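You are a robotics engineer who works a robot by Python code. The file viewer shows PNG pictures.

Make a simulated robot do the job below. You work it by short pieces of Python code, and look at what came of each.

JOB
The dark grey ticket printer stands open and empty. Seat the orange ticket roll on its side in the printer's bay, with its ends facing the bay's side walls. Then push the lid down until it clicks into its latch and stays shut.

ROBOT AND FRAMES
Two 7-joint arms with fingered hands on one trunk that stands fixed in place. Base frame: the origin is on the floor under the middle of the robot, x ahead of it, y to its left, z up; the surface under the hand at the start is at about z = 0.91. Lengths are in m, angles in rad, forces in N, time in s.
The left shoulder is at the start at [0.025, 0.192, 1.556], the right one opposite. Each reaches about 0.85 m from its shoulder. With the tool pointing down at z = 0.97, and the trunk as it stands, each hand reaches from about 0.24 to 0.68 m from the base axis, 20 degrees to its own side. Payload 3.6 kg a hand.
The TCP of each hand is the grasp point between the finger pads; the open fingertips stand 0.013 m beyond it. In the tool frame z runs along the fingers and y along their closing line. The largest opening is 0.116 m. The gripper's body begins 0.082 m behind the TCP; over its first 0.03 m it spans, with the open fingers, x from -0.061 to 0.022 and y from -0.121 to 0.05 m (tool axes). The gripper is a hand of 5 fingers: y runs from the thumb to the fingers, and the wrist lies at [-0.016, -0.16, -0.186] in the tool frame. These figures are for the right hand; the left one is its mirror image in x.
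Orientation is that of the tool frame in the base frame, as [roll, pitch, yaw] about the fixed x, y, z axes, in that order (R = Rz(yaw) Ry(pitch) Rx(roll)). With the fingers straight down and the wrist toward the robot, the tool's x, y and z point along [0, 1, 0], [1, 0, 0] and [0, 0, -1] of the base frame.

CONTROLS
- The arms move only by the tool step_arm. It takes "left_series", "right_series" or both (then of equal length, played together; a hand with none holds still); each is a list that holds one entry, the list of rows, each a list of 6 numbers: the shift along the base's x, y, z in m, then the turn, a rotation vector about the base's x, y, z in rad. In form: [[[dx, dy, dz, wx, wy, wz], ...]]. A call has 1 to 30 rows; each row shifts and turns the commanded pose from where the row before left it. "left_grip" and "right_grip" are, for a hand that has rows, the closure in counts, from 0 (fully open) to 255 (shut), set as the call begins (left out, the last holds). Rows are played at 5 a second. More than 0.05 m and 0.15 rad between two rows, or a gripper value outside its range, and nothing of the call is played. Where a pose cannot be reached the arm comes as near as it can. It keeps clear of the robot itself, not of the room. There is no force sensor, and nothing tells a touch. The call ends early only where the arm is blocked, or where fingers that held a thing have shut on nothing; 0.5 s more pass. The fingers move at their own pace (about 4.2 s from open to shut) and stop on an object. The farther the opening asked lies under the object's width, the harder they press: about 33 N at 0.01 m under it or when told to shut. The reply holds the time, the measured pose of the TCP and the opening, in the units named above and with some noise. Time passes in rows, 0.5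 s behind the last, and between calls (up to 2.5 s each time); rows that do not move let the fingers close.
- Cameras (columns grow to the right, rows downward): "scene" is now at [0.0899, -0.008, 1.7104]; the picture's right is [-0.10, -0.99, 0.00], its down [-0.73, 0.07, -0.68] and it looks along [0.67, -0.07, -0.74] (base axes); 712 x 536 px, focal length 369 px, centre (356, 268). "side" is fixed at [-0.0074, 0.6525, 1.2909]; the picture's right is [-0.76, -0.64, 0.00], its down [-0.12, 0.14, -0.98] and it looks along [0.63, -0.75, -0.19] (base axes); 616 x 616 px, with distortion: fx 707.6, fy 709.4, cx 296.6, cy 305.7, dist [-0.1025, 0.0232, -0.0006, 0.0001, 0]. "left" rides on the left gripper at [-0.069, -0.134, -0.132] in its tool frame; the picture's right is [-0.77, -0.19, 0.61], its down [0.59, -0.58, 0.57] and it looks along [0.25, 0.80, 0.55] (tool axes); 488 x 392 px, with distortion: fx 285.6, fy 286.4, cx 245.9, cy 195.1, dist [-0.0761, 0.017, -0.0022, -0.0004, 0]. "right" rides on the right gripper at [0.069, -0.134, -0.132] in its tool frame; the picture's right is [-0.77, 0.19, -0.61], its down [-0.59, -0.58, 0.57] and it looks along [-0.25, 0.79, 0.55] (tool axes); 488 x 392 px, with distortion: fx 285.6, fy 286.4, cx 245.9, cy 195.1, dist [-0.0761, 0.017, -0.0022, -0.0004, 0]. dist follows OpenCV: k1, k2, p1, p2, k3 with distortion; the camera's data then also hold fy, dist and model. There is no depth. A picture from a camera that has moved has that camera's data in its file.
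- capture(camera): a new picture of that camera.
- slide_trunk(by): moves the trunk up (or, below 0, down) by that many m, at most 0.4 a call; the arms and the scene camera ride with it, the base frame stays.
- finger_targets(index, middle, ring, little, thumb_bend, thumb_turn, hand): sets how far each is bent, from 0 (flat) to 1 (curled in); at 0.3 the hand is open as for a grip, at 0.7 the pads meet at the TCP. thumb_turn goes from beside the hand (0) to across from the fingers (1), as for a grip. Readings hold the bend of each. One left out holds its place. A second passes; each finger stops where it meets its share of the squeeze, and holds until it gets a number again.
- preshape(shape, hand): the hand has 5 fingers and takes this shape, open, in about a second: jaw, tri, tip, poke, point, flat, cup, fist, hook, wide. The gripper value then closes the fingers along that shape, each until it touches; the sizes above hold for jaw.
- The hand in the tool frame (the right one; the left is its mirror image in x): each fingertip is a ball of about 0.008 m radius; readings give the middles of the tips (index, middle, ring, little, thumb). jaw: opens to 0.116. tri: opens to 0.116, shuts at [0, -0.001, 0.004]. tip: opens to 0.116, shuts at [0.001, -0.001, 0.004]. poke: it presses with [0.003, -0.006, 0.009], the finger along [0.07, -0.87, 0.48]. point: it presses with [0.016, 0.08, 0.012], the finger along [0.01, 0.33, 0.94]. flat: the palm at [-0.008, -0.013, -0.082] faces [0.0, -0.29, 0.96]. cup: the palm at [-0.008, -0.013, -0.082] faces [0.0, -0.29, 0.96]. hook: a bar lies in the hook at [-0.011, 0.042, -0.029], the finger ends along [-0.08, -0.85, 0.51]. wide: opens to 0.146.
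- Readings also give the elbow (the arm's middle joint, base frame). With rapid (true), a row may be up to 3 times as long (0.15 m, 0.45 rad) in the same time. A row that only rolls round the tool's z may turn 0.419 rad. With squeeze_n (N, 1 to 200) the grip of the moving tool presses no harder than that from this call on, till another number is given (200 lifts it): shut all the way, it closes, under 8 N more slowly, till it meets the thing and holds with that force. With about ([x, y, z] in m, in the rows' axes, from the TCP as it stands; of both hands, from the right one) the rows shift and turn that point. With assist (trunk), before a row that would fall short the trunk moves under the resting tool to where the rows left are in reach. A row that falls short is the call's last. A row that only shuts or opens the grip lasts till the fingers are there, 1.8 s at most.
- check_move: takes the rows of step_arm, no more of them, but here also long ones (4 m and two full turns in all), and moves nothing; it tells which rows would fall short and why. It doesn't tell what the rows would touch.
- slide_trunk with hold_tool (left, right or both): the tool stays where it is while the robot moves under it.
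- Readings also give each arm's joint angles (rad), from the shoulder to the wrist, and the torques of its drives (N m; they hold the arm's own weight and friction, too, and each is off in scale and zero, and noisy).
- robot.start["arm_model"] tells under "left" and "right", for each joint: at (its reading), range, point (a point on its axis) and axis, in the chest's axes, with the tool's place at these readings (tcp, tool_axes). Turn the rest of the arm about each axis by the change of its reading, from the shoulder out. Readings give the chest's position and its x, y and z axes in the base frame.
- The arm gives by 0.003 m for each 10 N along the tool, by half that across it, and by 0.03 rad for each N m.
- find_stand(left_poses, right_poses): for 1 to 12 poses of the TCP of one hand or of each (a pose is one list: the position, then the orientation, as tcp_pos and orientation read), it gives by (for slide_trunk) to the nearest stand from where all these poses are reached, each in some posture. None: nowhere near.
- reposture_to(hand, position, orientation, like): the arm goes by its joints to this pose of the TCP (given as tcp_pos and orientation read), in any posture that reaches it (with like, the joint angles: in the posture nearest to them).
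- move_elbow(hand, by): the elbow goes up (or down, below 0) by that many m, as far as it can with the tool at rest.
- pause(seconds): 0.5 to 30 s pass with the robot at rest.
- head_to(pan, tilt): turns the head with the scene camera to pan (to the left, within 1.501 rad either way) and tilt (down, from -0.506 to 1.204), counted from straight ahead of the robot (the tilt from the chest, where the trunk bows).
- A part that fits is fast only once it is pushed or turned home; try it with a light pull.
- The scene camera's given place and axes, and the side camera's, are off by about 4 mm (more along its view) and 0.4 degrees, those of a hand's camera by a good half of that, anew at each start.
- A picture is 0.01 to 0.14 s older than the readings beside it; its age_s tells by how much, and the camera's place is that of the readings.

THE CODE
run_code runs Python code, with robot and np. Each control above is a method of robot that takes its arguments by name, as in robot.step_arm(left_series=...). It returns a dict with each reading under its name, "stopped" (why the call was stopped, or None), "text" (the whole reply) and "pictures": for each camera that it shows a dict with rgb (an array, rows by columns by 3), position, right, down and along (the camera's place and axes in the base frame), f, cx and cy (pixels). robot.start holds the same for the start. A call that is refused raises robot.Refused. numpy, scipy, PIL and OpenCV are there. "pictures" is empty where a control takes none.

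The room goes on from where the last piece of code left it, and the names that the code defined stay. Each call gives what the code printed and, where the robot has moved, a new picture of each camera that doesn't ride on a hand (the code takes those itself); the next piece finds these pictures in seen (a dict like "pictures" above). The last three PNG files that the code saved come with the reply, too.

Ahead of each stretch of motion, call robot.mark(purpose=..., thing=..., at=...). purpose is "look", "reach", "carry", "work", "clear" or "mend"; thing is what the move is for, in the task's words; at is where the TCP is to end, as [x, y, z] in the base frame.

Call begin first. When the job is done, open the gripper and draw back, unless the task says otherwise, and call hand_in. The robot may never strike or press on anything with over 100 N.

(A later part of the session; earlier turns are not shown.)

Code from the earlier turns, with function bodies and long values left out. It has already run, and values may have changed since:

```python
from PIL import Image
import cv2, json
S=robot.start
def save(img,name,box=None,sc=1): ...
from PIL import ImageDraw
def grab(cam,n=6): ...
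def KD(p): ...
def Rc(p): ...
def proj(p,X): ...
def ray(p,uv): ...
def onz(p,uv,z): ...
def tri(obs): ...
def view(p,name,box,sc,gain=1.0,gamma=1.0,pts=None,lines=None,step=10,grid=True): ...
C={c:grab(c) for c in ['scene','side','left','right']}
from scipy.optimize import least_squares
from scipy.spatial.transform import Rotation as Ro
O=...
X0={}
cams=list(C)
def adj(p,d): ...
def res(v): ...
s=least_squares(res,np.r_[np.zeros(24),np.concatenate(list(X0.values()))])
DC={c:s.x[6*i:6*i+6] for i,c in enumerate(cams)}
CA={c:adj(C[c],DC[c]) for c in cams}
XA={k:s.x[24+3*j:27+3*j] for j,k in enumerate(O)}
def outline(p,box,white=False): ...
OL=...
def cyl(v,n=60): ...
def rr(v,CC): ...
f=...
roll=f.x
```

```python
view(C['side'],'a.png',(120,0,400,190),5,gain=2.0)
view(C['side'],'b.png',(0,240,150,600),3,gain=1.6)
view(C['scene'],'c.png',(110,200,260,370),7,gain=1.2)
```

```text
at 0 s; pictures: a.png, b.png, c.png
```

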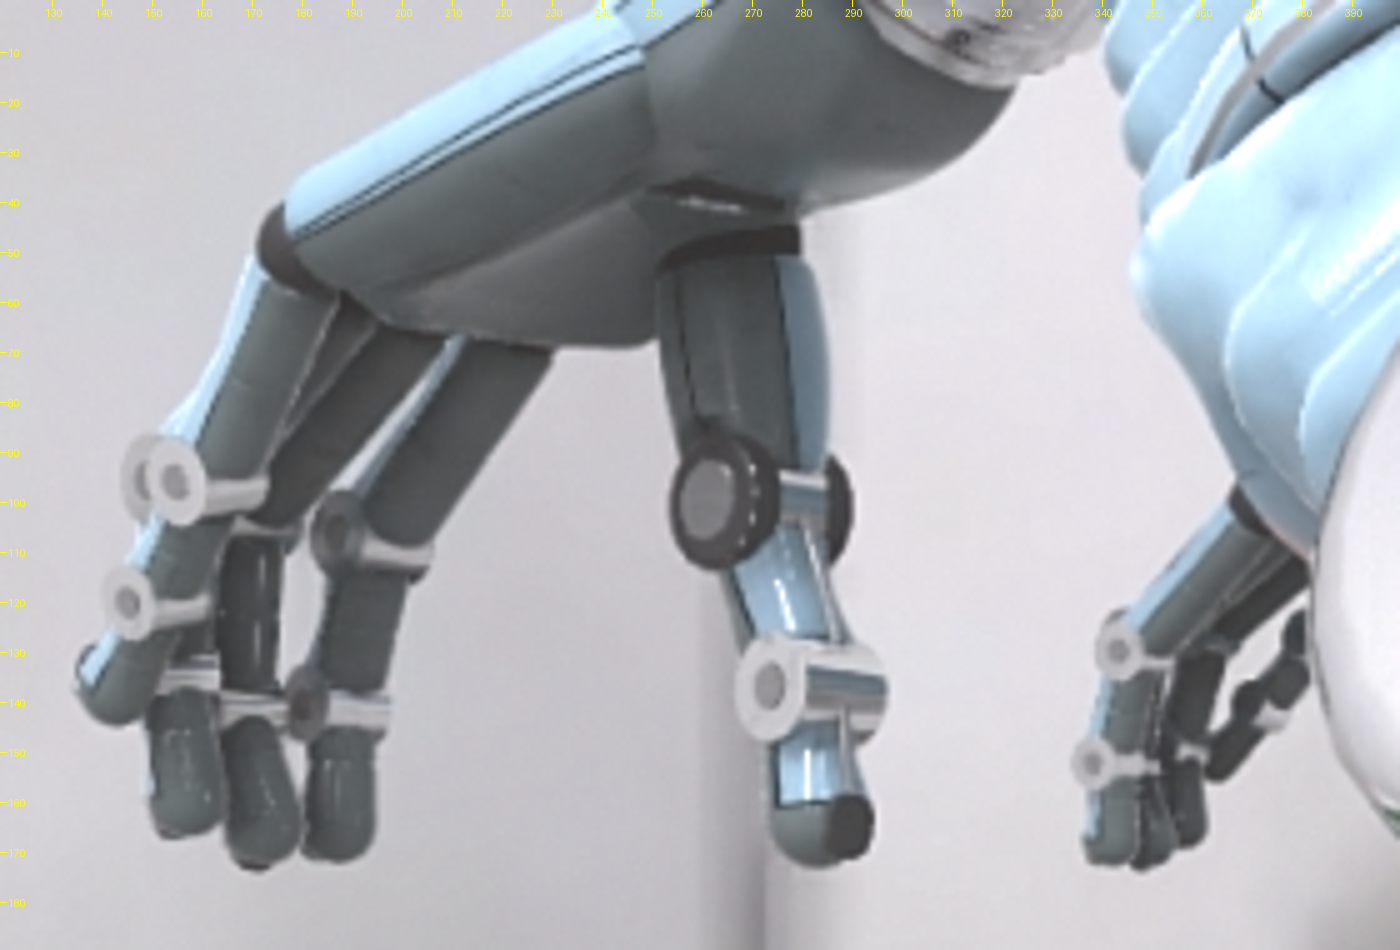

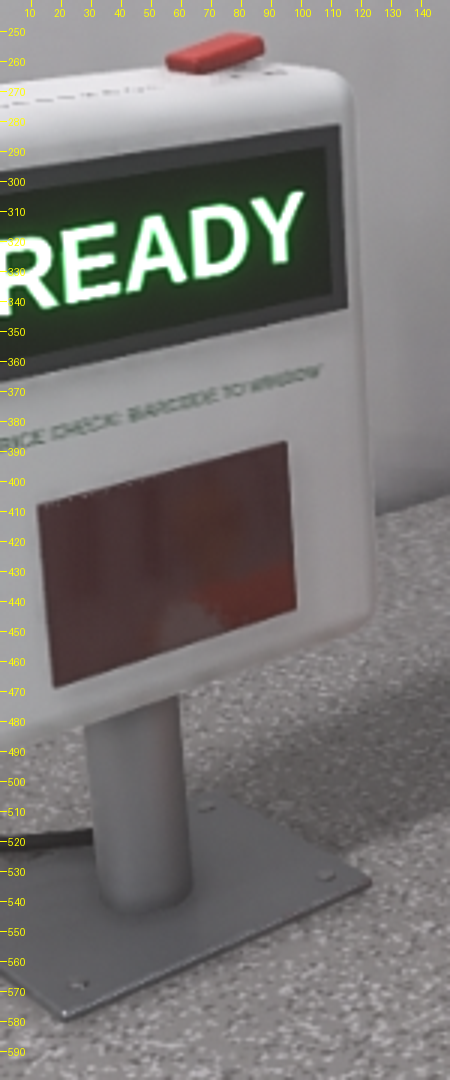

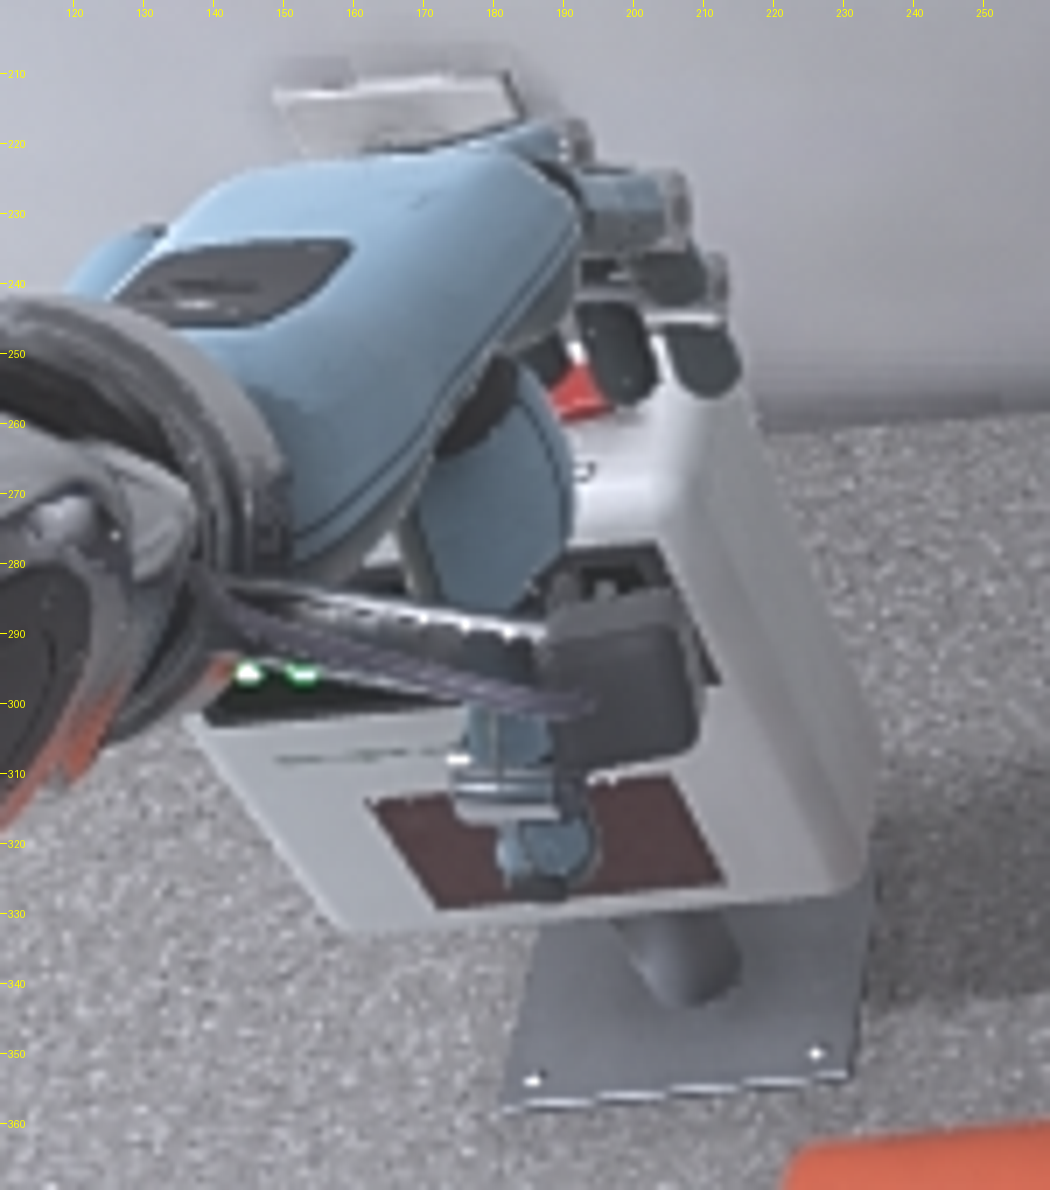

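```python
def T(**o): return tri([(CA[c],np.array(u)) for c,u in o.items()])
print('win TR',T(scene=(205,310),side=(95,386.5)))
print('win BR',T(scene=(213,325.5),side=(98.5,442.5)))
print('win BL',T(scene=(172,329.5),side=(17,469)))
print('screen TR',T(scene=(203.5,277),side=(113,281)))
print('base FR',T(scene=(231,353),side=(123.5,533.5)))
print('box BR',T(scene=(231,326),side=(123,446)))
def ony(p,uv,y):
    d=ray(p,uv); return p['position']+d*(y-p['position'][1])/d[1]
def onx(p,uv,x):
    d=ray(p,uv); return p['position']+d*(x-p['position'][0])/d[0]
tcp=np.array(S['left_tcp_pos'])
for n,uv,y in [('th tip',(283,163.5),0),('th dip',(282,137.5),0),('th pip',(271,100),0),('th base',(266,48),0),('idx tip',(187,164),-.009),('idx dip',(187,141),-.011),('idx pip',(193,107),-.013),('idx mcp',(222,65),-.015),('mid tip',(172,164),.010),('ring tip',(156.5,158),.028),('lit tip',(142.5,136),.044),('lit pip',(163,96),.046),('lit mcp',(181,48),.046),('heel',(305,33),.03)]:
    print(n,ony(CA['side'],uv,tcp[1]+y)-tcp)
# bay
print('inner', [onz(CA['right'],u,1.0235) for u in [(39.5,172),(113.5,221.5),(58.5,287)]])
print([onz(CA['left'],u,1.0235) for u in [(387,162),(450.5,115),(438,206)]])
print('latch',ony(CA['side'],(286,360.5),-.037),ony(CA['side'],(288,354.5),-.037),ony(CA['side'],(298,371),-.037))
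print('back wall/floor line',onx(CA['right'],(89,245),.7235),onx(CA['scene'],(365,290),.7235),onx(CA['left'],(459.5,152.5),.7235))
print('wall',onz(CA['scene'],(400,247),.91),onz(CA['scene'],(436,245),.91),onz(CA['scene'],(510,460),.91))
def stretch(p,lo,hi):
    q=dict(p); q['rgb']=np.clip((p['rgb']-lo)/(hi-lo)*255,0,255); return q
view(stretch(C['right'],20,60),'a.png',(0,160,130,310),7)
view(stretch(C['scene'],30,70),'b.png',(310,255,395,320),11)
view(stretch(C['left'],25,65),'c.png',(375,100,488,220),8)
```

```text
win TR (array([0.5828, 0.2681, 1.0743]), [array([-0.2, -0.3]), array([0.6, 0.5])])
win BR (array([0.583 , 0.2682, 1.0148]), [array([-0.1, -0.1]), array([0.3, 0.2])])
win BL (array([0.583 , 0.3582, 1.0143]), [array([-0.3, -0.4]), array([1. , 0.8])])
screen TR (array([0.5829, 0.2402, 1.1775]), [array([-0.4, -0.4]), array([0.8, 0.7])])
base FR (array([0.571 , 0.253 , 0.9108]), [array([0., 0.]), array([-0., -0.])])
box BR (array([0.5892, 0.2337, 0.9987]), [array([-0.2, -0.3]), array([0.6, 0.4])])
th tip [-0.0653  0.     -0.0032]
th dip [-0.0641  0.      0.0186]
th pip [-0.0515  0.      0.0504]
th base [-0.0457  0.      0.0942]
idx tip [ 0.0688 -0.009  -0.0033]
idx dip [ 0.0705 -0.011   0.0191]
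idx pip [ 0.0631 -0.013   0.0515]
idx mcp [ 0.024  -0.015   0.0879]
mid tip [ 0.0689  0.01   -0.0033]
ring tip [0.0699 0.028  0.0022]
lit tip [0.0697 0.044  0.0222]
lit pip [0.0363 0.046  0.056 ]
lit mcp [0.0109 0.046  0.0946]
heel [-0.1138  0.03    0.0946]
inner [array([0.7209, 0.0167, 1.0235]), array([ 0.7215, -0.1143,  1.0235]), array([ 0.5923, -0.1133,  1.0235])]
[array([0.7219, 0.0174, 1.0235]), array([ 0.7239, -0.1145,  1.0235]), array([0.5897, 0.0171, 1.0235])]
latch [ 0.5955 -0.037   1.0365] [ 0.592  -0.037   1.0454] [ 0.5744 -0.037   1.026 ]
back wall/floor line [ 0.7235 -0.1008  0.9225] [ 0.7235 -0.0919  0.9209] [ 0.7235 -0.1121  0.9255]
wall [ 0.8903 -0.2207  0.91  ] [ 0.8872 -0.3333  0.91  ] [ 0.2718 -0.3281  0.91  ]
at 0 s; pictures: a.png, b.png, c.png
```

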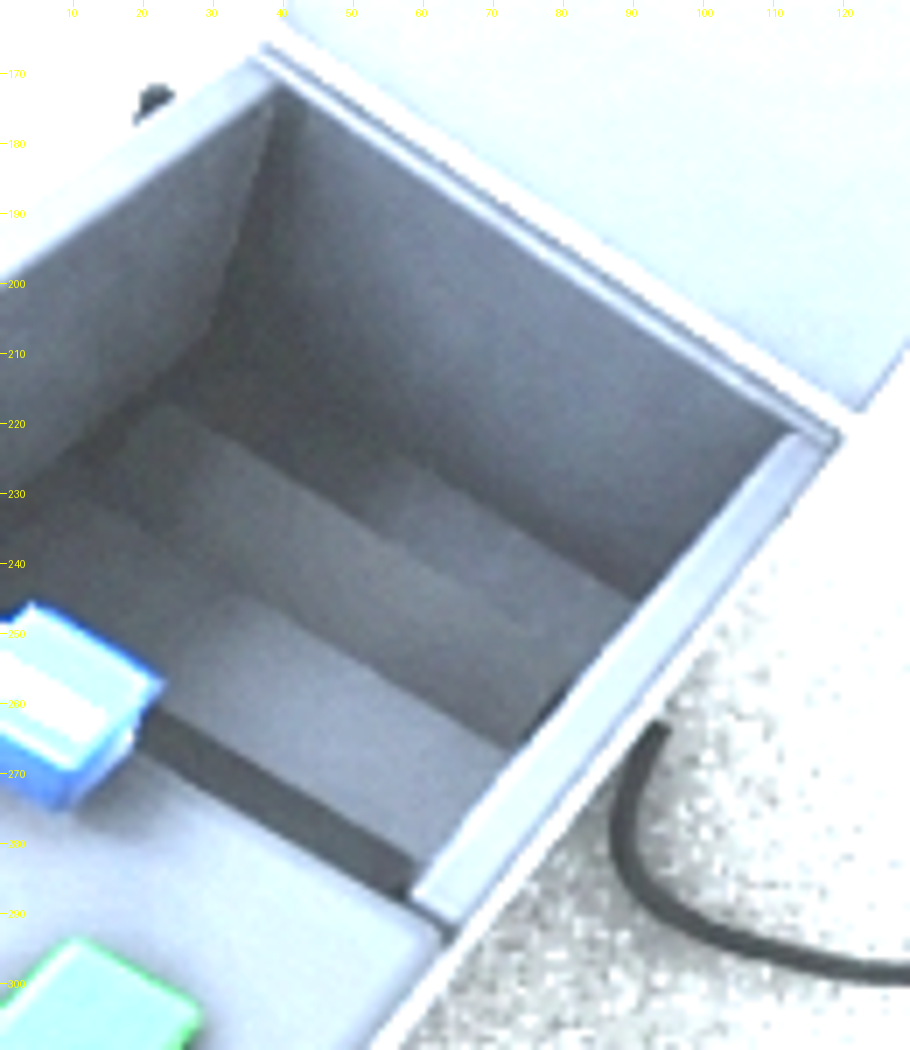

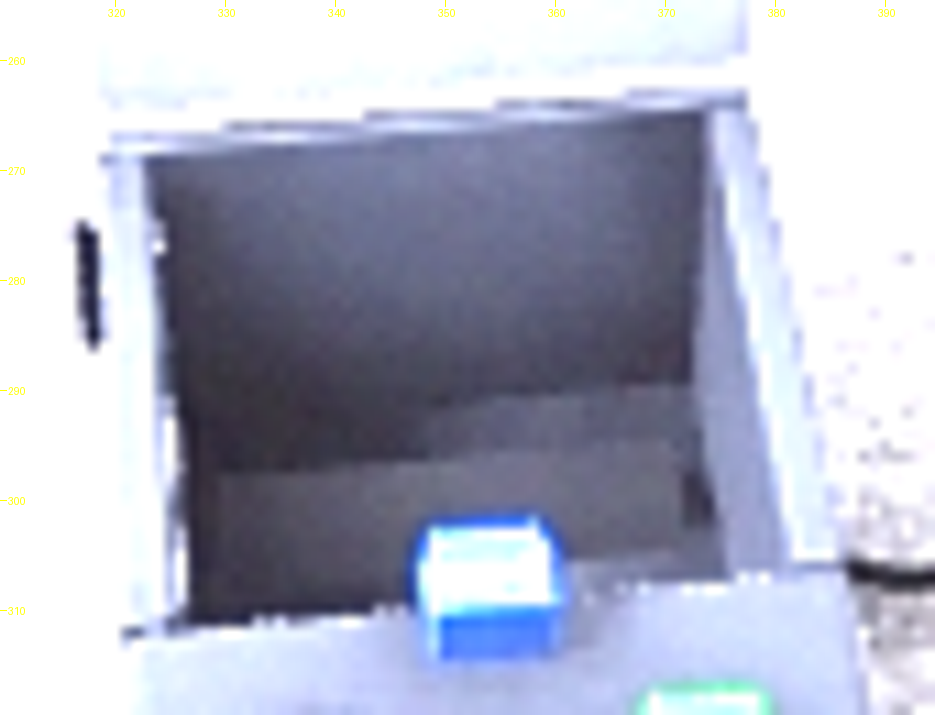

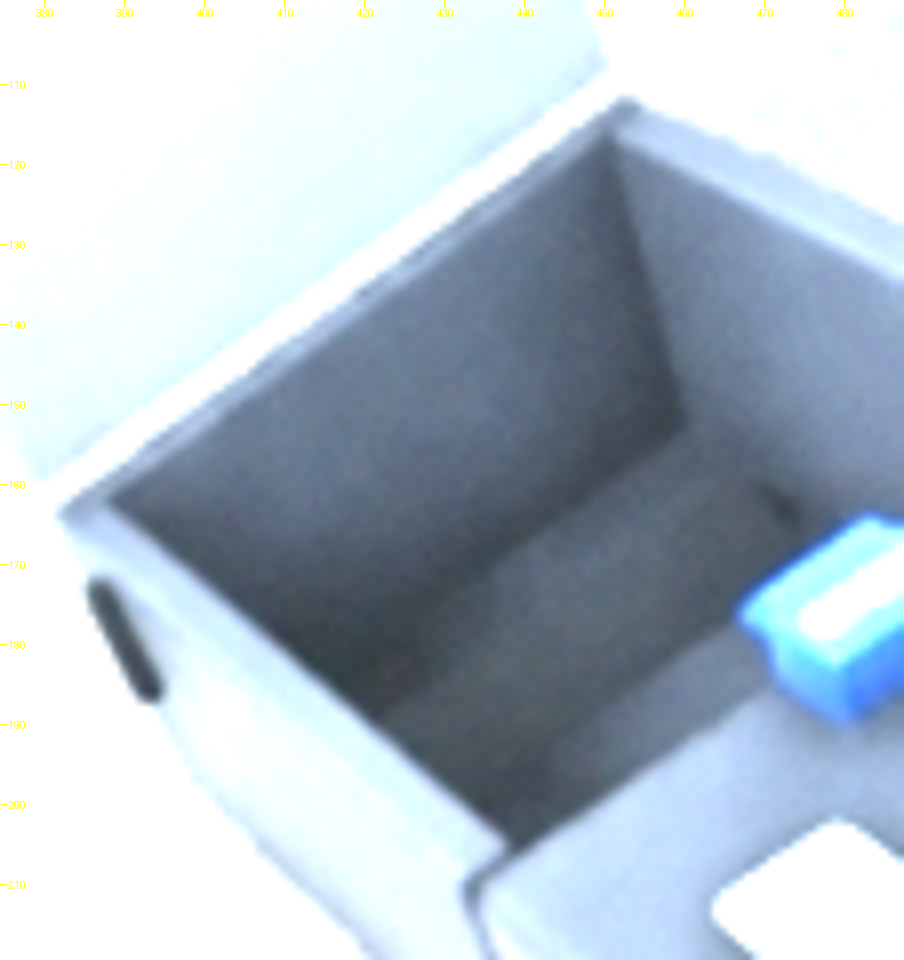

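```python
zf=.922
print('back wedge foot',onz(CA['right'],(72,266.5),zf),onz(CA['right'],(35,245),zf),onz(CA['scene'],(371,304.3),zf),onz(CA['left'],(460,181.5),zf))
print('back wedge top end',T(scene=(371.5,294.3),right=(82.5,254)))
for z in (.93,.935,.94,.945): print(z,'back top',onz(CA['right'],(53,236),z),onz(CA['scene'],(345,296.3),z),'front top',onz(CA['right'],(40,271.5),z))
view(C['side'],'a.png',(325,85,400,185),10,gain=3.0)
view(C['scene'],'b.png',(420,150,510,260),10,gain=1.7)
view(C['right'],'c.png',(180,115,370,375),4,gain=2)
```

```text
back wedge foot [ 0.6736 -0.1022  0.922 ] [ 0.6718 -0.0353  0.922 ] [ 0.6726 -0.1019  0.922 ] [ 0.6716 -0.0685  0.922 ]
back wedge top end (array([ 0.6907, -0.1044,  0.9424]), [array([-0.2, -0.2]), array([0.1, 0.5])])
0.93 back top [ 0.6973 -0.0468  0.93  ] [ 0.7003 -0.0353  0.93  ] front top [ 0.6365 -0.0707  0.93  ]
0.935 back top [ 0.6946 -0.0477  0.935 ] [ 0.6964 -0.0351  0.935 ] front top [ 0.6344 -0.0714  0.935 ]
0.94 back top [ 0.6919 -0.0487  0.94  ] [ 0.6925 -0.0349  0.94  ] front top [ 0.6323 -0.0721  0.94  ]
0.945 back top [ 0.6891 -0.0496  0.945 ] [ 0.6886 -0.0347  0.945 ] front top [ 0.6302 -0.0728  0.945 ]
at 0 s; pictures: a.png, b.png, c.png
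```

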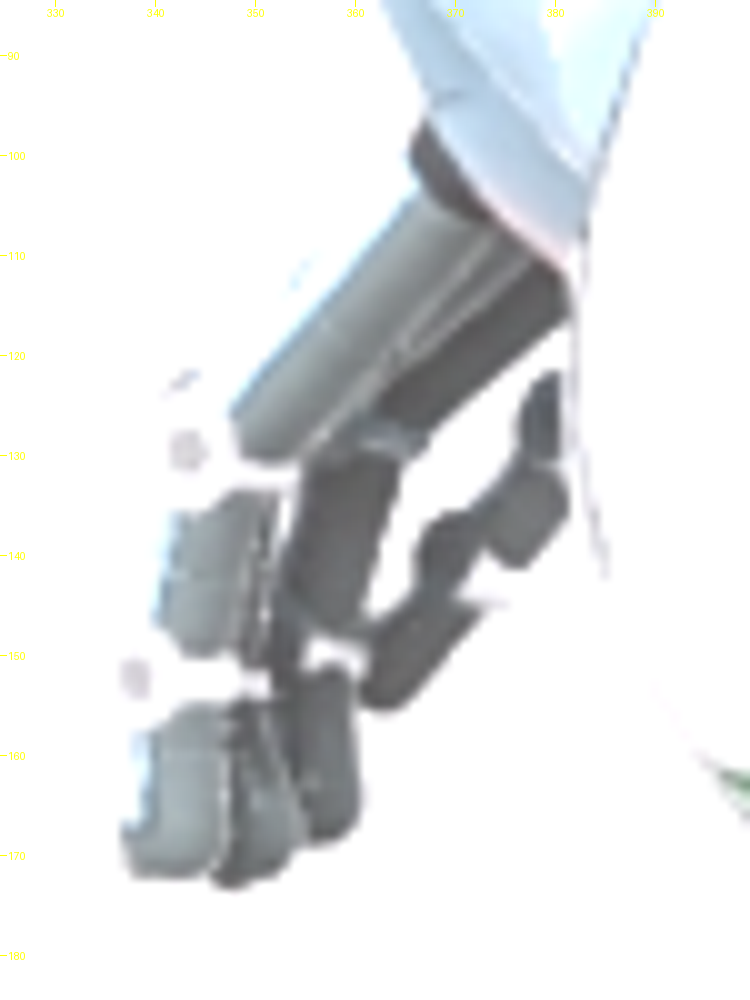

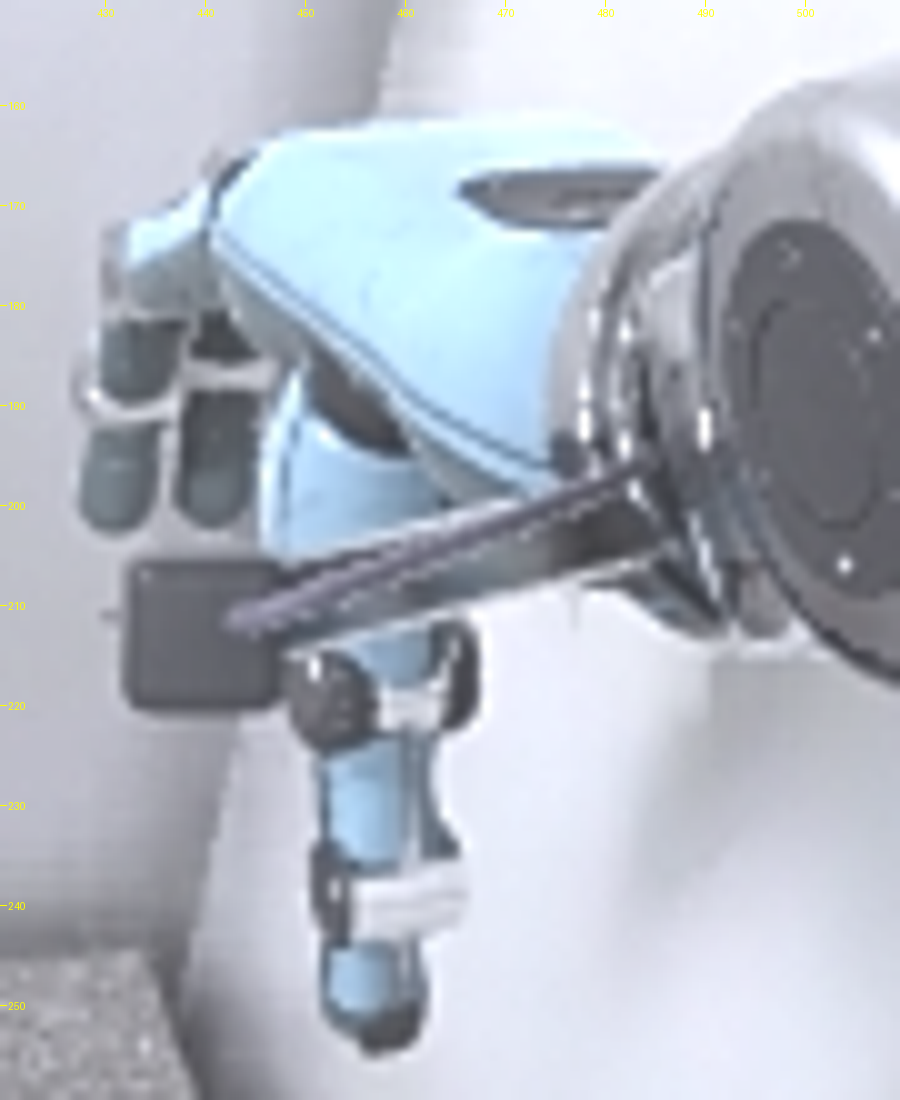

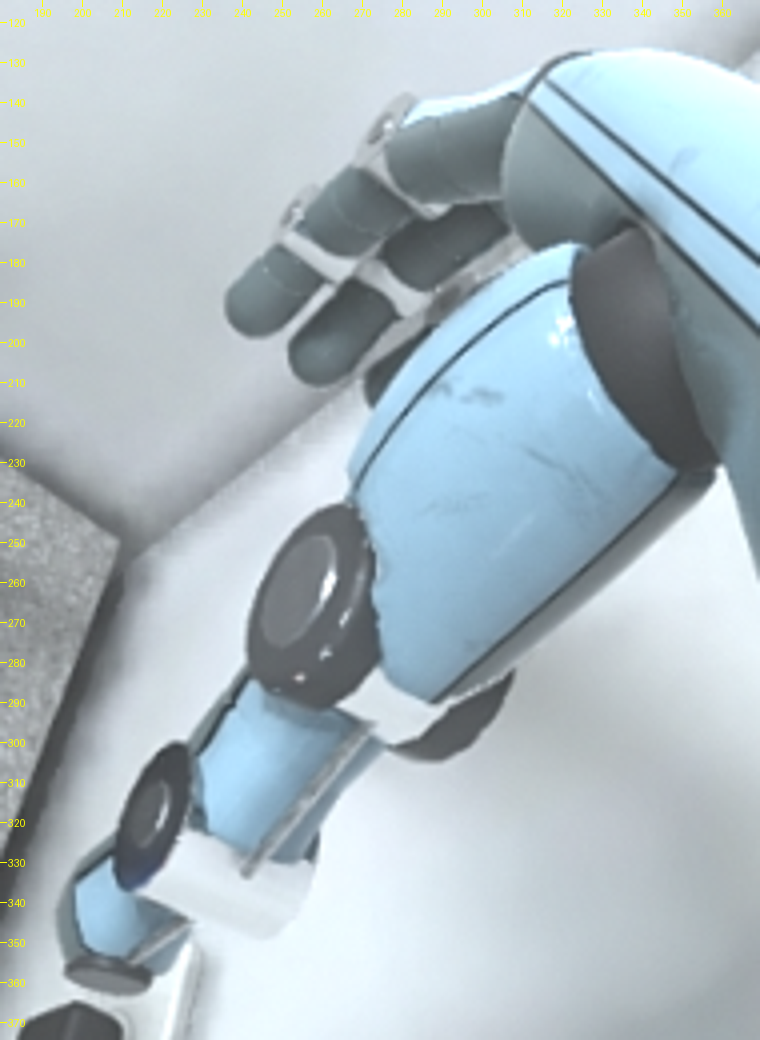

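```python
rt=np.array(S['right_tcp_pos'])
for n,o in dict(itip=dict(scene=(431.3,198.5),right=(243.5,190.5),side=(342,166.5)),idip=dict(scene=(432,189.5),right=(260,176),side=(343,152.5)),ipip=dict(scene=(434,179),right=(279,157),side=(348,130)),mtip=dict(scene=(441,198),right=(260,202),side=(349.5,167)),mdip=dict(scene=(442,186),right=(277,187),side=(347,153))).items():
    X,e=T(**o); print(n,X-rt,e)
for n,uv,y in [('mid dip',(169,141),.010),('mid pip',(170,101),.009),('ring dip',(156,135),.028),('ring pip hub',(149,95),.040)]:
    print(n,ony(CA['side'],uv,tcp[1]+y)-tcp)
print('plug',T(scene=(479,302),side=(421,326)))
print('room corner',onx(CA['side'],(272,250),.889),onx(CA['scene'],(480,60),.889))
ori=[np.pi,0,np.pi/2]
print(robot.find_stand(left_poses=[[.482,.163,.965]+ori,[.652,-.079,1.11]+ori,[.652,-.079,.975]+ori]))
print(robot.find_stand(left_poses=[[.482,.163,.965]+ori,[.652,-.079,1.11]+ori,[.652,-.079,.975]+ori,[.72,-.04,1.19]+ori,[.72,-.04,1.14]+ori]))
print(robot.find_stand(right_poses=[[.72,-.04,1.19]+ori,[.72,-.04,1.14]+ori,[.62,-.04,1.04]+ori]))
view(C['scene'],'a.png',(420,230,560,536),4,gain=1.4)
view(C['side'],'b.png',(380,270,480,380),6,gain=1.6)
```

```text
itip [ 0.066   0.0098 -0.003 ] [array([-0.2,  0.5]), array([ 1.1, -1.3]), array([0.3, 0.3])]
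idip [0.0652 0.0103 0.0179] [array([0.7, 0.4]), array([-0.5, -1.2]), array([-0.3, -0.1])]
ipip [0.0525 0.0148 0.0488] [array([0.5, 0.5]), array([ 0.3, -2.7]), array([0.2, 0.5])]
mtip [ 0.0664 -0.0087 -0.0032] [array([-0.1,  0.3]), array([ 0.6, -0.4]), array([-0.,  0.])]
mdip [ 0.0725 -0.0097  0.0173] [array([0.5, 1.1]), array([ 0.8, -2.1]), array([-0.2,  0.1])]
mid dip [0.0727 0.01   0.0186]
mid pip [0.0712 0.009  0.0563]
ring dip [0.0698 0.028  0.0236]
ring pip hub [0.0637 0.04   0.0592]
plug (array([ 0.564 , -0.3315,  1.0397]), [array([0.5, 0.8]), array([-1.2, -0.6])])
room corner [ 0.889  -0.3324  1.1369] [ 0.889  -0.3429  1.4357]
{'stopped': None, 'text': 'by: -0.4', 'by': -0.4, 'pictures': {}}
{'stopped': None, 'text': 'by: None', 'by': None, 'pictures': {}}
{'stopped': None, 'text': 'by: -0.2', 'by': -0.2, 'pictures': {}}
at 0 s; pictures: scene, side, a.png, b.png
```

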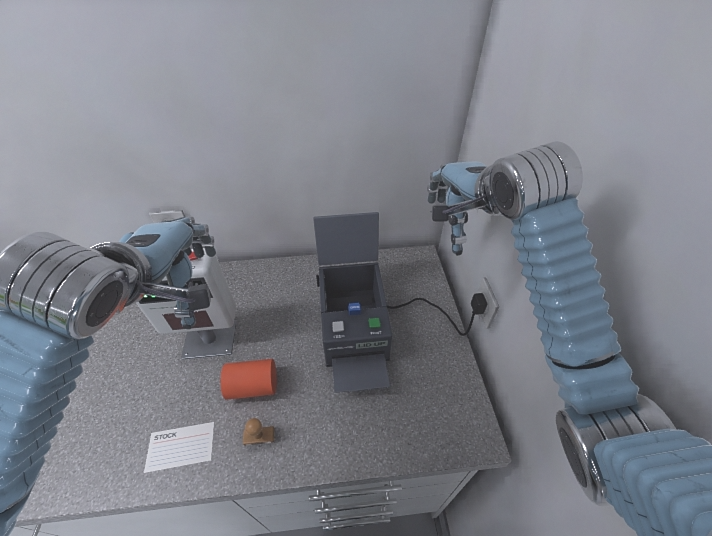

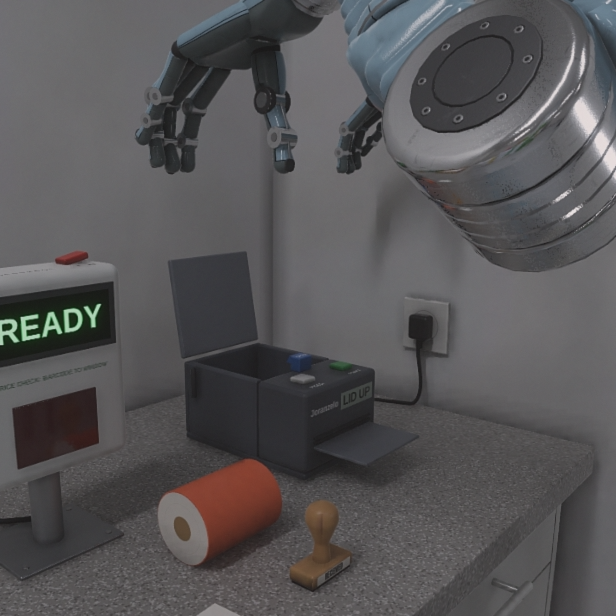

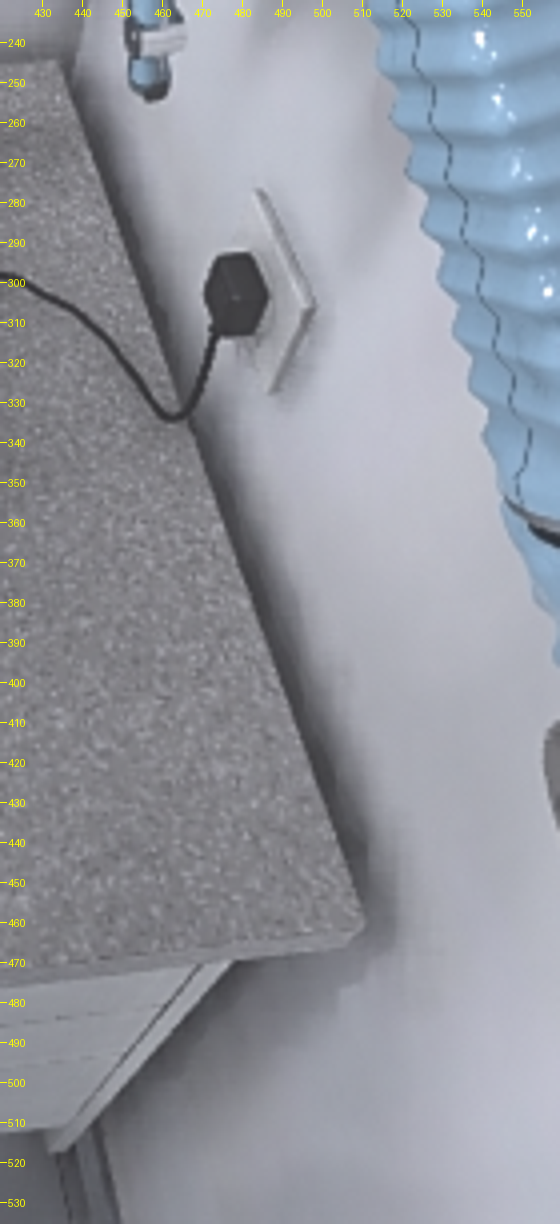

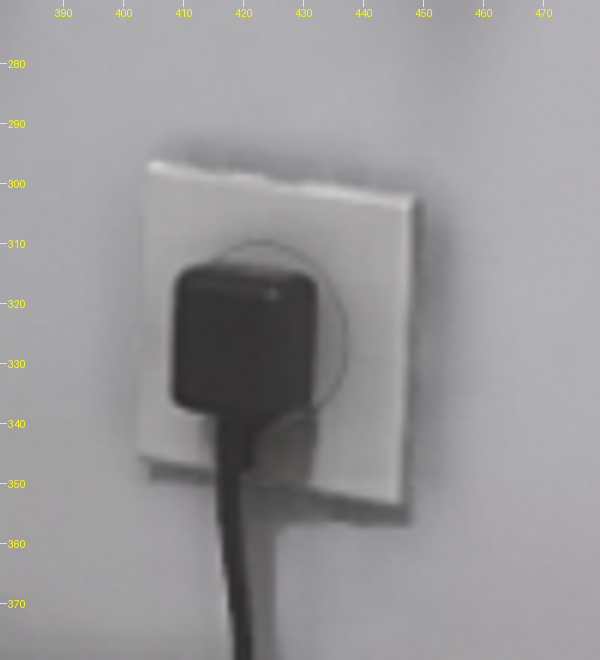

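```python
print('plate',T(scene=(495.5,306),side=(447.5,303)),T(scene=(483.5,277),side=(404,297)))
AM=S['arm_model']
def fk(h,q):
    m=AM[h];R=np.eye(3);t=np.zeros(3);pts=[];ax=[]
    for i in range(7):
        p=np.array(m['point'][i]);a=np.array(m['axis'][i]);a=a/np.linalg.norm(a)
        pts.append(R@p+t);ax.append(R@a)
        Ri=Ro.from_rotvec(a*(q[i]-m['at'][i])).as_matrix()
        t=t+R@(p-Ri@p);R=R@Ri
    return R@np.array(m['tcp'])+t,R@np.array(m['tool_axes']).T,np.array(pts),np.array(ax)
RD=Ro.from_euler('xyz',[np.pi,0,np.pi/2])
def Rt(pitch=0,yaw=0,rollx=0): # pitch>0: wrist up/forward
    return Ro.from_euler('z',yaw,degrees=True)*Ro.from_euler('y',pitch,degrees=True)*Ro.from_euler('x',rollx,degrees=True)*RD
def pose(p,R): return [float(x) for x in list(p)+list(R.as_euler('xyz'))]
for h,y in (('left',-.079),('left',-.055),('right',-.017)):
  for z in (.98,1.11):
    print(h,y,z,[(pt,robot.find_stand(**{h+'_poses':[pose([.652,y,z],Rt(pt))]})['by']) for pt in (-20,-15,-10,-5,0,10)])
print('grasp left',[(pt,robot.find_stand(left_poses=[pose([.482,.163,.965],Rt(pt))])['by']) for pt in (-15,-10,0,10)])
print('grasp right',[(pt,robot.find_stand(right_poses=[pose([.482,.225,.965],Rt(pt))])['by']) for pt in (-15,-10,0,10)])
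for h in ('left','right'):
    P=np.array(AM[h]['point']);print(np.linalg.norm(P[3]-P[1]),np.linalg.norm(P[5]-P[3]))
    for e in (.035,.3,.5,.8):
        q=np.array(AM[h]['at']);q[3]=e;_,_,p,_=fk(h,q);print(e,np.linalg.norm(p[5]-p[1]))
```

```text
plate (array([ 0.5224, -0.3423,  1.0808]), [array([0.2, 0.4]), array([-0.5, -0.2])]) (array([ 0.6043, -0.3445,  1.0801]), [array([0.1, 0.2]), array([-0.3, -0.2])])
left -0.079 0.98 [(-20, -0.4), (-15, -0.4), (-10, -0.4), (-5, -0.5), (0, -0.5), (10, -0.5)]
left -0.079 1.11 [(-20, -0.3), (-15, -0.3), (-10, -0.3), (-5, -0.3), (0, -0.3), (10, -0.3)]
left -0.055 0.98 [(-20, -0.3), (-15, -0.4), (-10, -0.4), (-5, -0.4), (0, -0.5), (10, -0.5)]
left -0.055 1.11 [(-20, -0.2), (-15, -0.3), (-10, -0.3), (-5, -0.3), (0, -0.3), (10, -0.3)]
right -0.017 0.98 [(-20, -0.3), (-15, -0.3), (-10, -0.3), (-5, -0.3), (0, -0.3), (10, -0.5)]
right -0.017 1.11 [(-20, -0.2), (-15, -0.2), (-10, -0.2), (-5, -0.2), (0, -0.3), (10, -0.3)]
grasp left [(-15, -0.1), (-10, -0.1), (0, -0.1), (10, -0.1)]
grasp right [(-15, -0.5), (-10, -0.5), (0, -0.5), (10, -0.4)]
0.31332168772684726 0.28947303846817923
0.035 0.6008933562899488
0.3 0.6019499253813039
0.5 0.5957650198575402
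0.8 0.5753804922994429
0.3134420839644862 0.2894564043167814
0.035 0.6009937625117927
0.3 0.6020555972040145
0.5 0.5958735680612659
0.8 0.5754915251092457
at 0 s; pictures: scene, side
```

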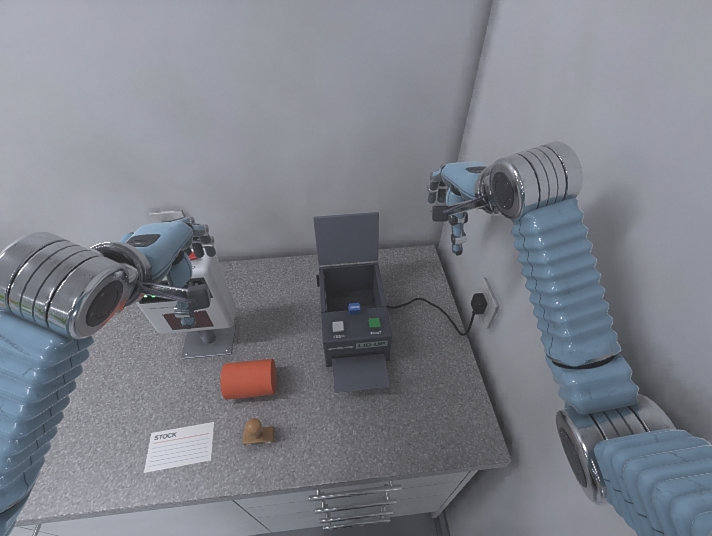

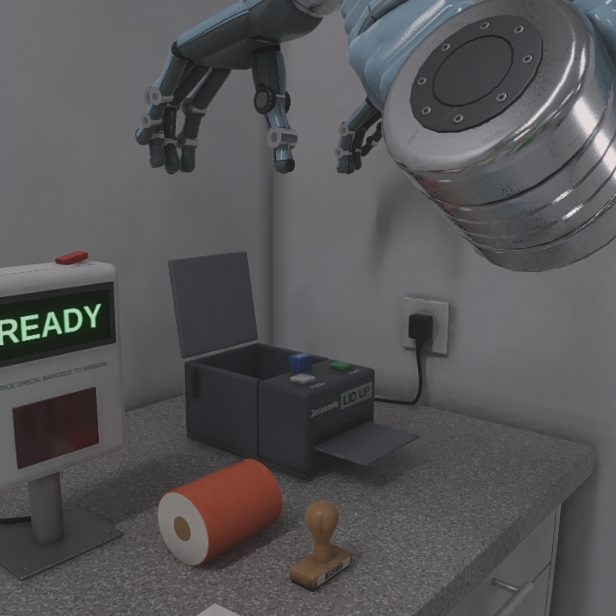

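```python
def chk(h,wps,p0=None,R0=None):
    p=np.array(S[h+'_tcp_pos'] if p0 is None else p0);R=Ro.from_euler('xyz',S[h+'_orientation']) if R0 is None else R0
    rows=[]
    for q,Q in wps:
        q=np.array(q);rows.append([float(x) for x in list(q-p)+list((Q*R.inv()).as_rotvec())]);p,R=q,Q
    return robot.check_move(**{h+'_series':[rows]})
for d in (0,.15,.2,.25,.3,.35):
    r=chk('left',[([.482,.163,.965+d],Rt(-5)),([.5,.14,1.11+d],Rt(-5)),([.652,-.079,1.11+d],Rt(-5)),([.652,-.079,.975+d],Rt(-5))])
    print(d,r['text'])
print(r.keys())
```

```text
0 left hand would fall short: row 4 (row 4: the arm is stretched; short by 0.089 m and 0.0 rad; the last pose is in reach with the trunk moved by -0.2 m; with assist the robot looks for a place from which the rows are in reach)
left fingertips at the last pose, as now bent (base frame): [[0.718, -0.089, 0.976], [0.718, -0.07, 0.976], [0.717, -0.052, 0.981], [0.716, -0.036, 1.001], [0.585, -0.079, 0.965]]
0.15 every row is in reach
left fingertips at the last pose, as now bent (base frame): [[0.718, -0.089, 1.126], [0.718, -0.07, 1.126], [0.717, -0.052, 1.131], [0.716, -0.036, 1.151], [0.585, -0.079, 1.115]]
0.2 every row is in reach
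left fingertips at the last pose, as now bent (base frame): [[0.718, -0.089, 1.176], [0.718, -0.07, 1.176], [0.717, -0.052, 1.181], [0.716, -0.036, 1.201], [0.585, -0.079, 1.165]]
0.25 every row is in reach
left fingertips at the last pose, as now bent (base frame): [[0.718, -0.089, 1.226], [0.718, -0.07, 1.226], [0.717, -0.052, 1.231], [0.716, -0.036, 1.251], [0.585, -0.079, 1.215]]
0.3 every row is in reach
left fingertips at the last pose, as now bent (base frame): [[0.718, -0.089, 1.276], [0.718, -0.07, 1.276], [0.717, -0.052, 1.281], [0.716, -0.036, 1.301], [0.585, -0.079, 1.265]]
0.35 every row is in reach
left fingertips at the last pose, as now bent (base frame): [[0.718, -0.089, 1.326], [0.718, -0.07, 1.326], [0.717, -0.052, 1.331], [0.716, -0.036, 1.351], [0.585, -0.079, 1.315]]
dict_keys(['stopped', 'text', 'every row is in reach', 'left fingertips at the last pose, as now bent (base frame)', 'pictures'])
at 0 s; pictures: scene, side
```

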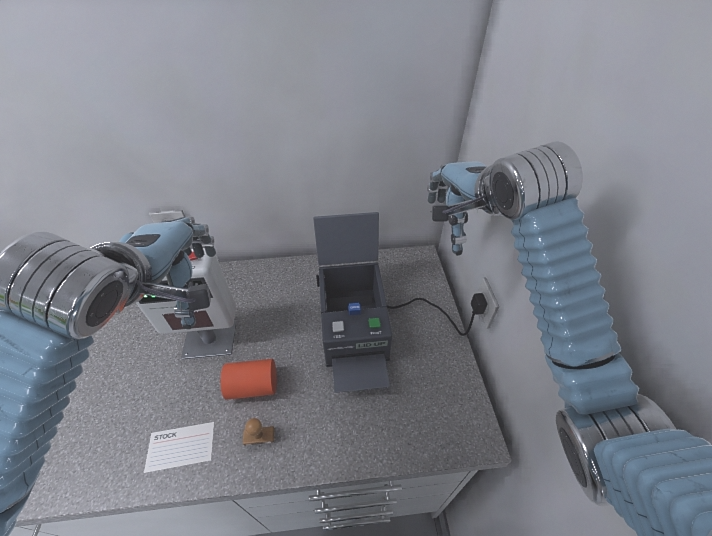

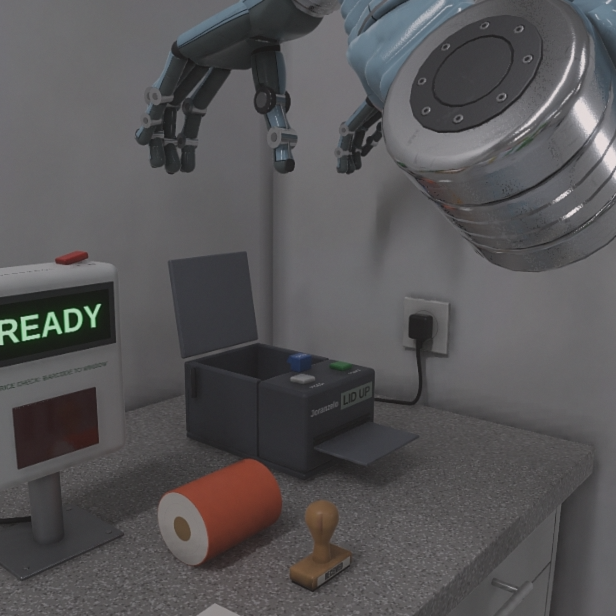

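```python
print('housing edge',[onz(CA['scene'],(432.3,212),z)-rt for z in (1.425,1.44,1.455)], proj(CA['scene'],C['right']['position']))
def show(r,h='left'):
    print('stopped:',r['stopped'],'t',r['time_s'])
    for k in [h+'_tcp_pos',h+'_orientation',h+'_gripper_width',h+'_bend',h+'_fingertips',h+'_joint angles',h+'_joint torques','left_elbow','right_elbow','right_tcp_pos','chest position','chest axes']: print(' ',k,r.get(k))
robot.mark(purpose='reach',thing='orange ticket roll',at=[.482,.163,.964])
r=robot.slide_trunk(by=-.18); show(r); print(r['right_joint torques'],r['right_joint angles'])
L1=grab('left',4); view(L1,'a.png',(0,0,488,392),2,gain=1.5,step=50,lines=cyl(roll))
```

```text
housing edge [array([-0.1306,  0.0758,  0.1304]), array([-0.1485,  0.0824,  0.1454]), array([-0.1665,  0.0891,  0.1604])] [[439.1451 212.6171]]
stopped: None t 2.8
  left_tcp_pos [0.4638, 0.1934, 1.1174]
  left_orientation [3.141, 0.0, 1.572]
  left_gripper_width 0.1159
  left_bend [0.3, 0.3, 0.3, 0.3, 0.3, 0.98]
  left_fingertips [[-0.0088, 0.0657, 0.0054], [0.01, 0.0659, 0.0054], [0.0284, 0.0669, -0.0005], [0.0438, 0.066, -0.0202], [0.0004, -0.0669, 0.0043]]
  left_joint angles [0.237, 0.501, -0.127, 2.353, 0.276, -1.648, 0.482]
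  left_joint torques [9.23, 3.92, 3.71, 5.0, -0.75, 1.28, 0.0]
  left_elbow [0.126, 0.3356, 1.1164]
  right_elbow [0.183, -0.295, 1.1223]
  right_tcp_pos [0.5597, -0.2063, 1.115]
  chest position [0.0033, 0.002, 1.3761]
  chest axes [[0.9999, 0.0007, -0.0125], [-0.0007, 1.0, -0.0015], [0.0125, 0.0015, 0.9999]]
[10.25, 5.96, 4.41, 3.26, -0.44, 1.65, 0.23] [0.424, 0.374, -0.021, 1.984, 0.255, -1.525, 0.271]
at 3 s; pictures: scene, side, a.png
```

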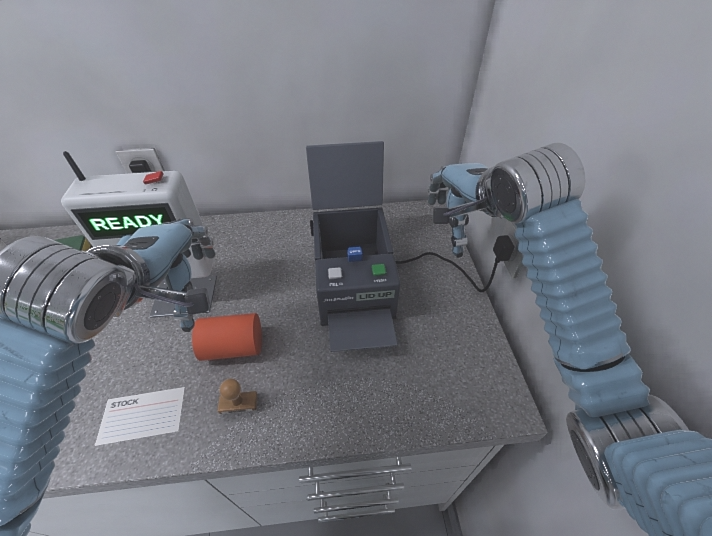

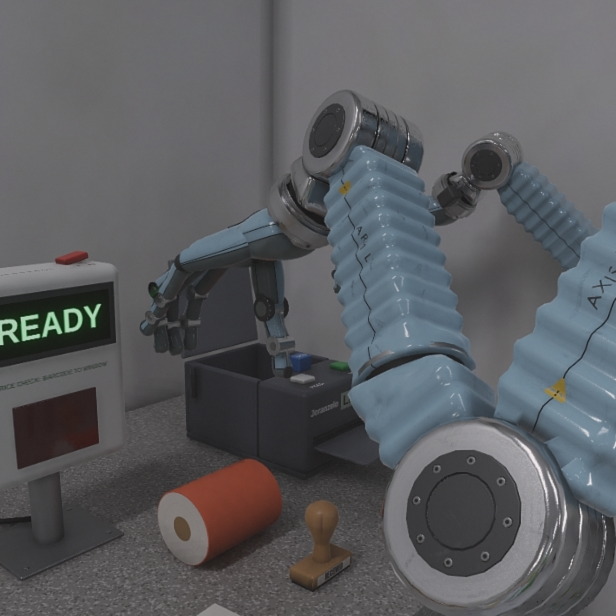

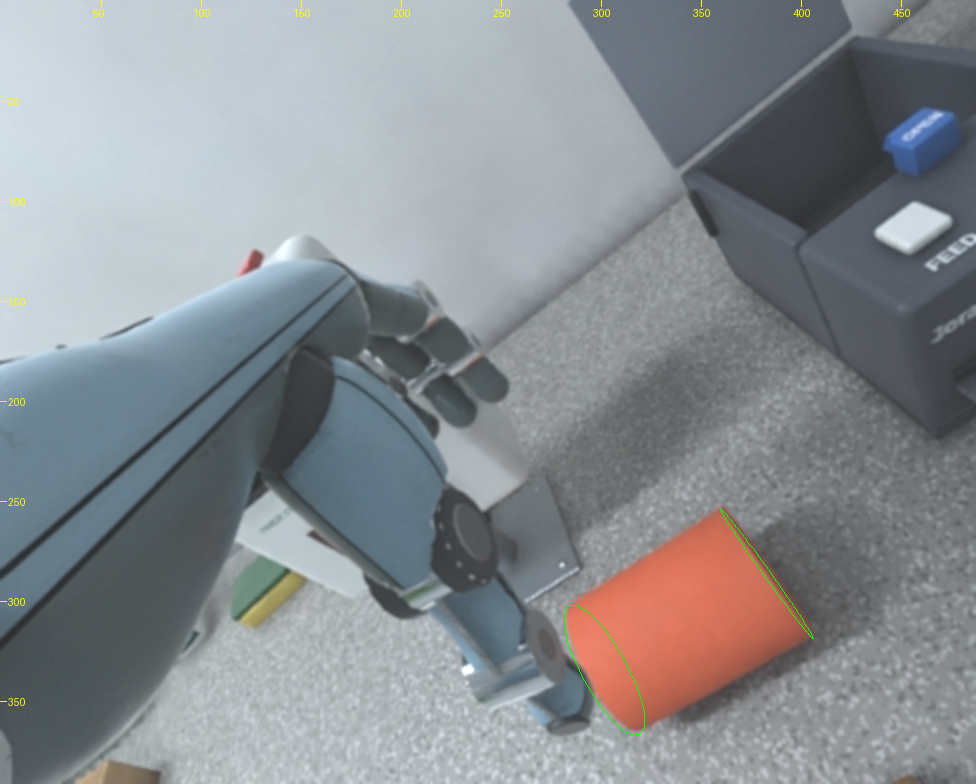

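```python
def world(r,h):
    p,R,pts,ax=fk(h,r[h+'_joint angles']);A=np.array(r['chest axes']).T;c=np.array(r['chest position'])
    return A@p+c,A@R,pts@A.T+c,ax@A.T
_,_,pl,al=world(r,'left');_,_,pr,ar=world(r,'right')
print(pl[3],al[3],pr[3],ar[3])
for s_ in (.03,.04,.05,.06,.07): 
    X=pl[3]-al[3]*s_; print(s_,proj(CA['side'],X),(X-CA['side']['position'])@CA['side']['along'])
SC1=adj(grab('scene',4),DC['scene'])
view(SC1,'a.png',(480,300,712,536),4,gain=1.3,step=20)
view(SC1,'b.png',(170,130,420,420),4,gain=1.4,step=20,lines=cyl(roll),pts=np.array(list(XA.values())))
R1=adj(grab('right',4),DC['right'])
view(R1,'c.png',(0,0,488,392),2,gain=1.8,step=50,pts=np.array(list(XA.values()))[:8])
```

```text
[0.1242 0.3361 1.114 ] [-0.0822 -0.8637 -0.4972] [ 0.1829 -0.2921  1.1232] [-0.0061 -0.9295  0.3688]
0.03 [[475.6033 513.7358]] 0.33291998519954236
0.04 [[466.327 510.307]] 0.32602055015937365
0.05 [[456.6242 506.7144]] 0.31912111511920493
0.06 [[446.4658 502.9465]] 0.3122216800790363
0.07 [[435.8207 498.9908]] 0.30532224503886757
at 3 s; pictures: a.png, b.png, c.png
```

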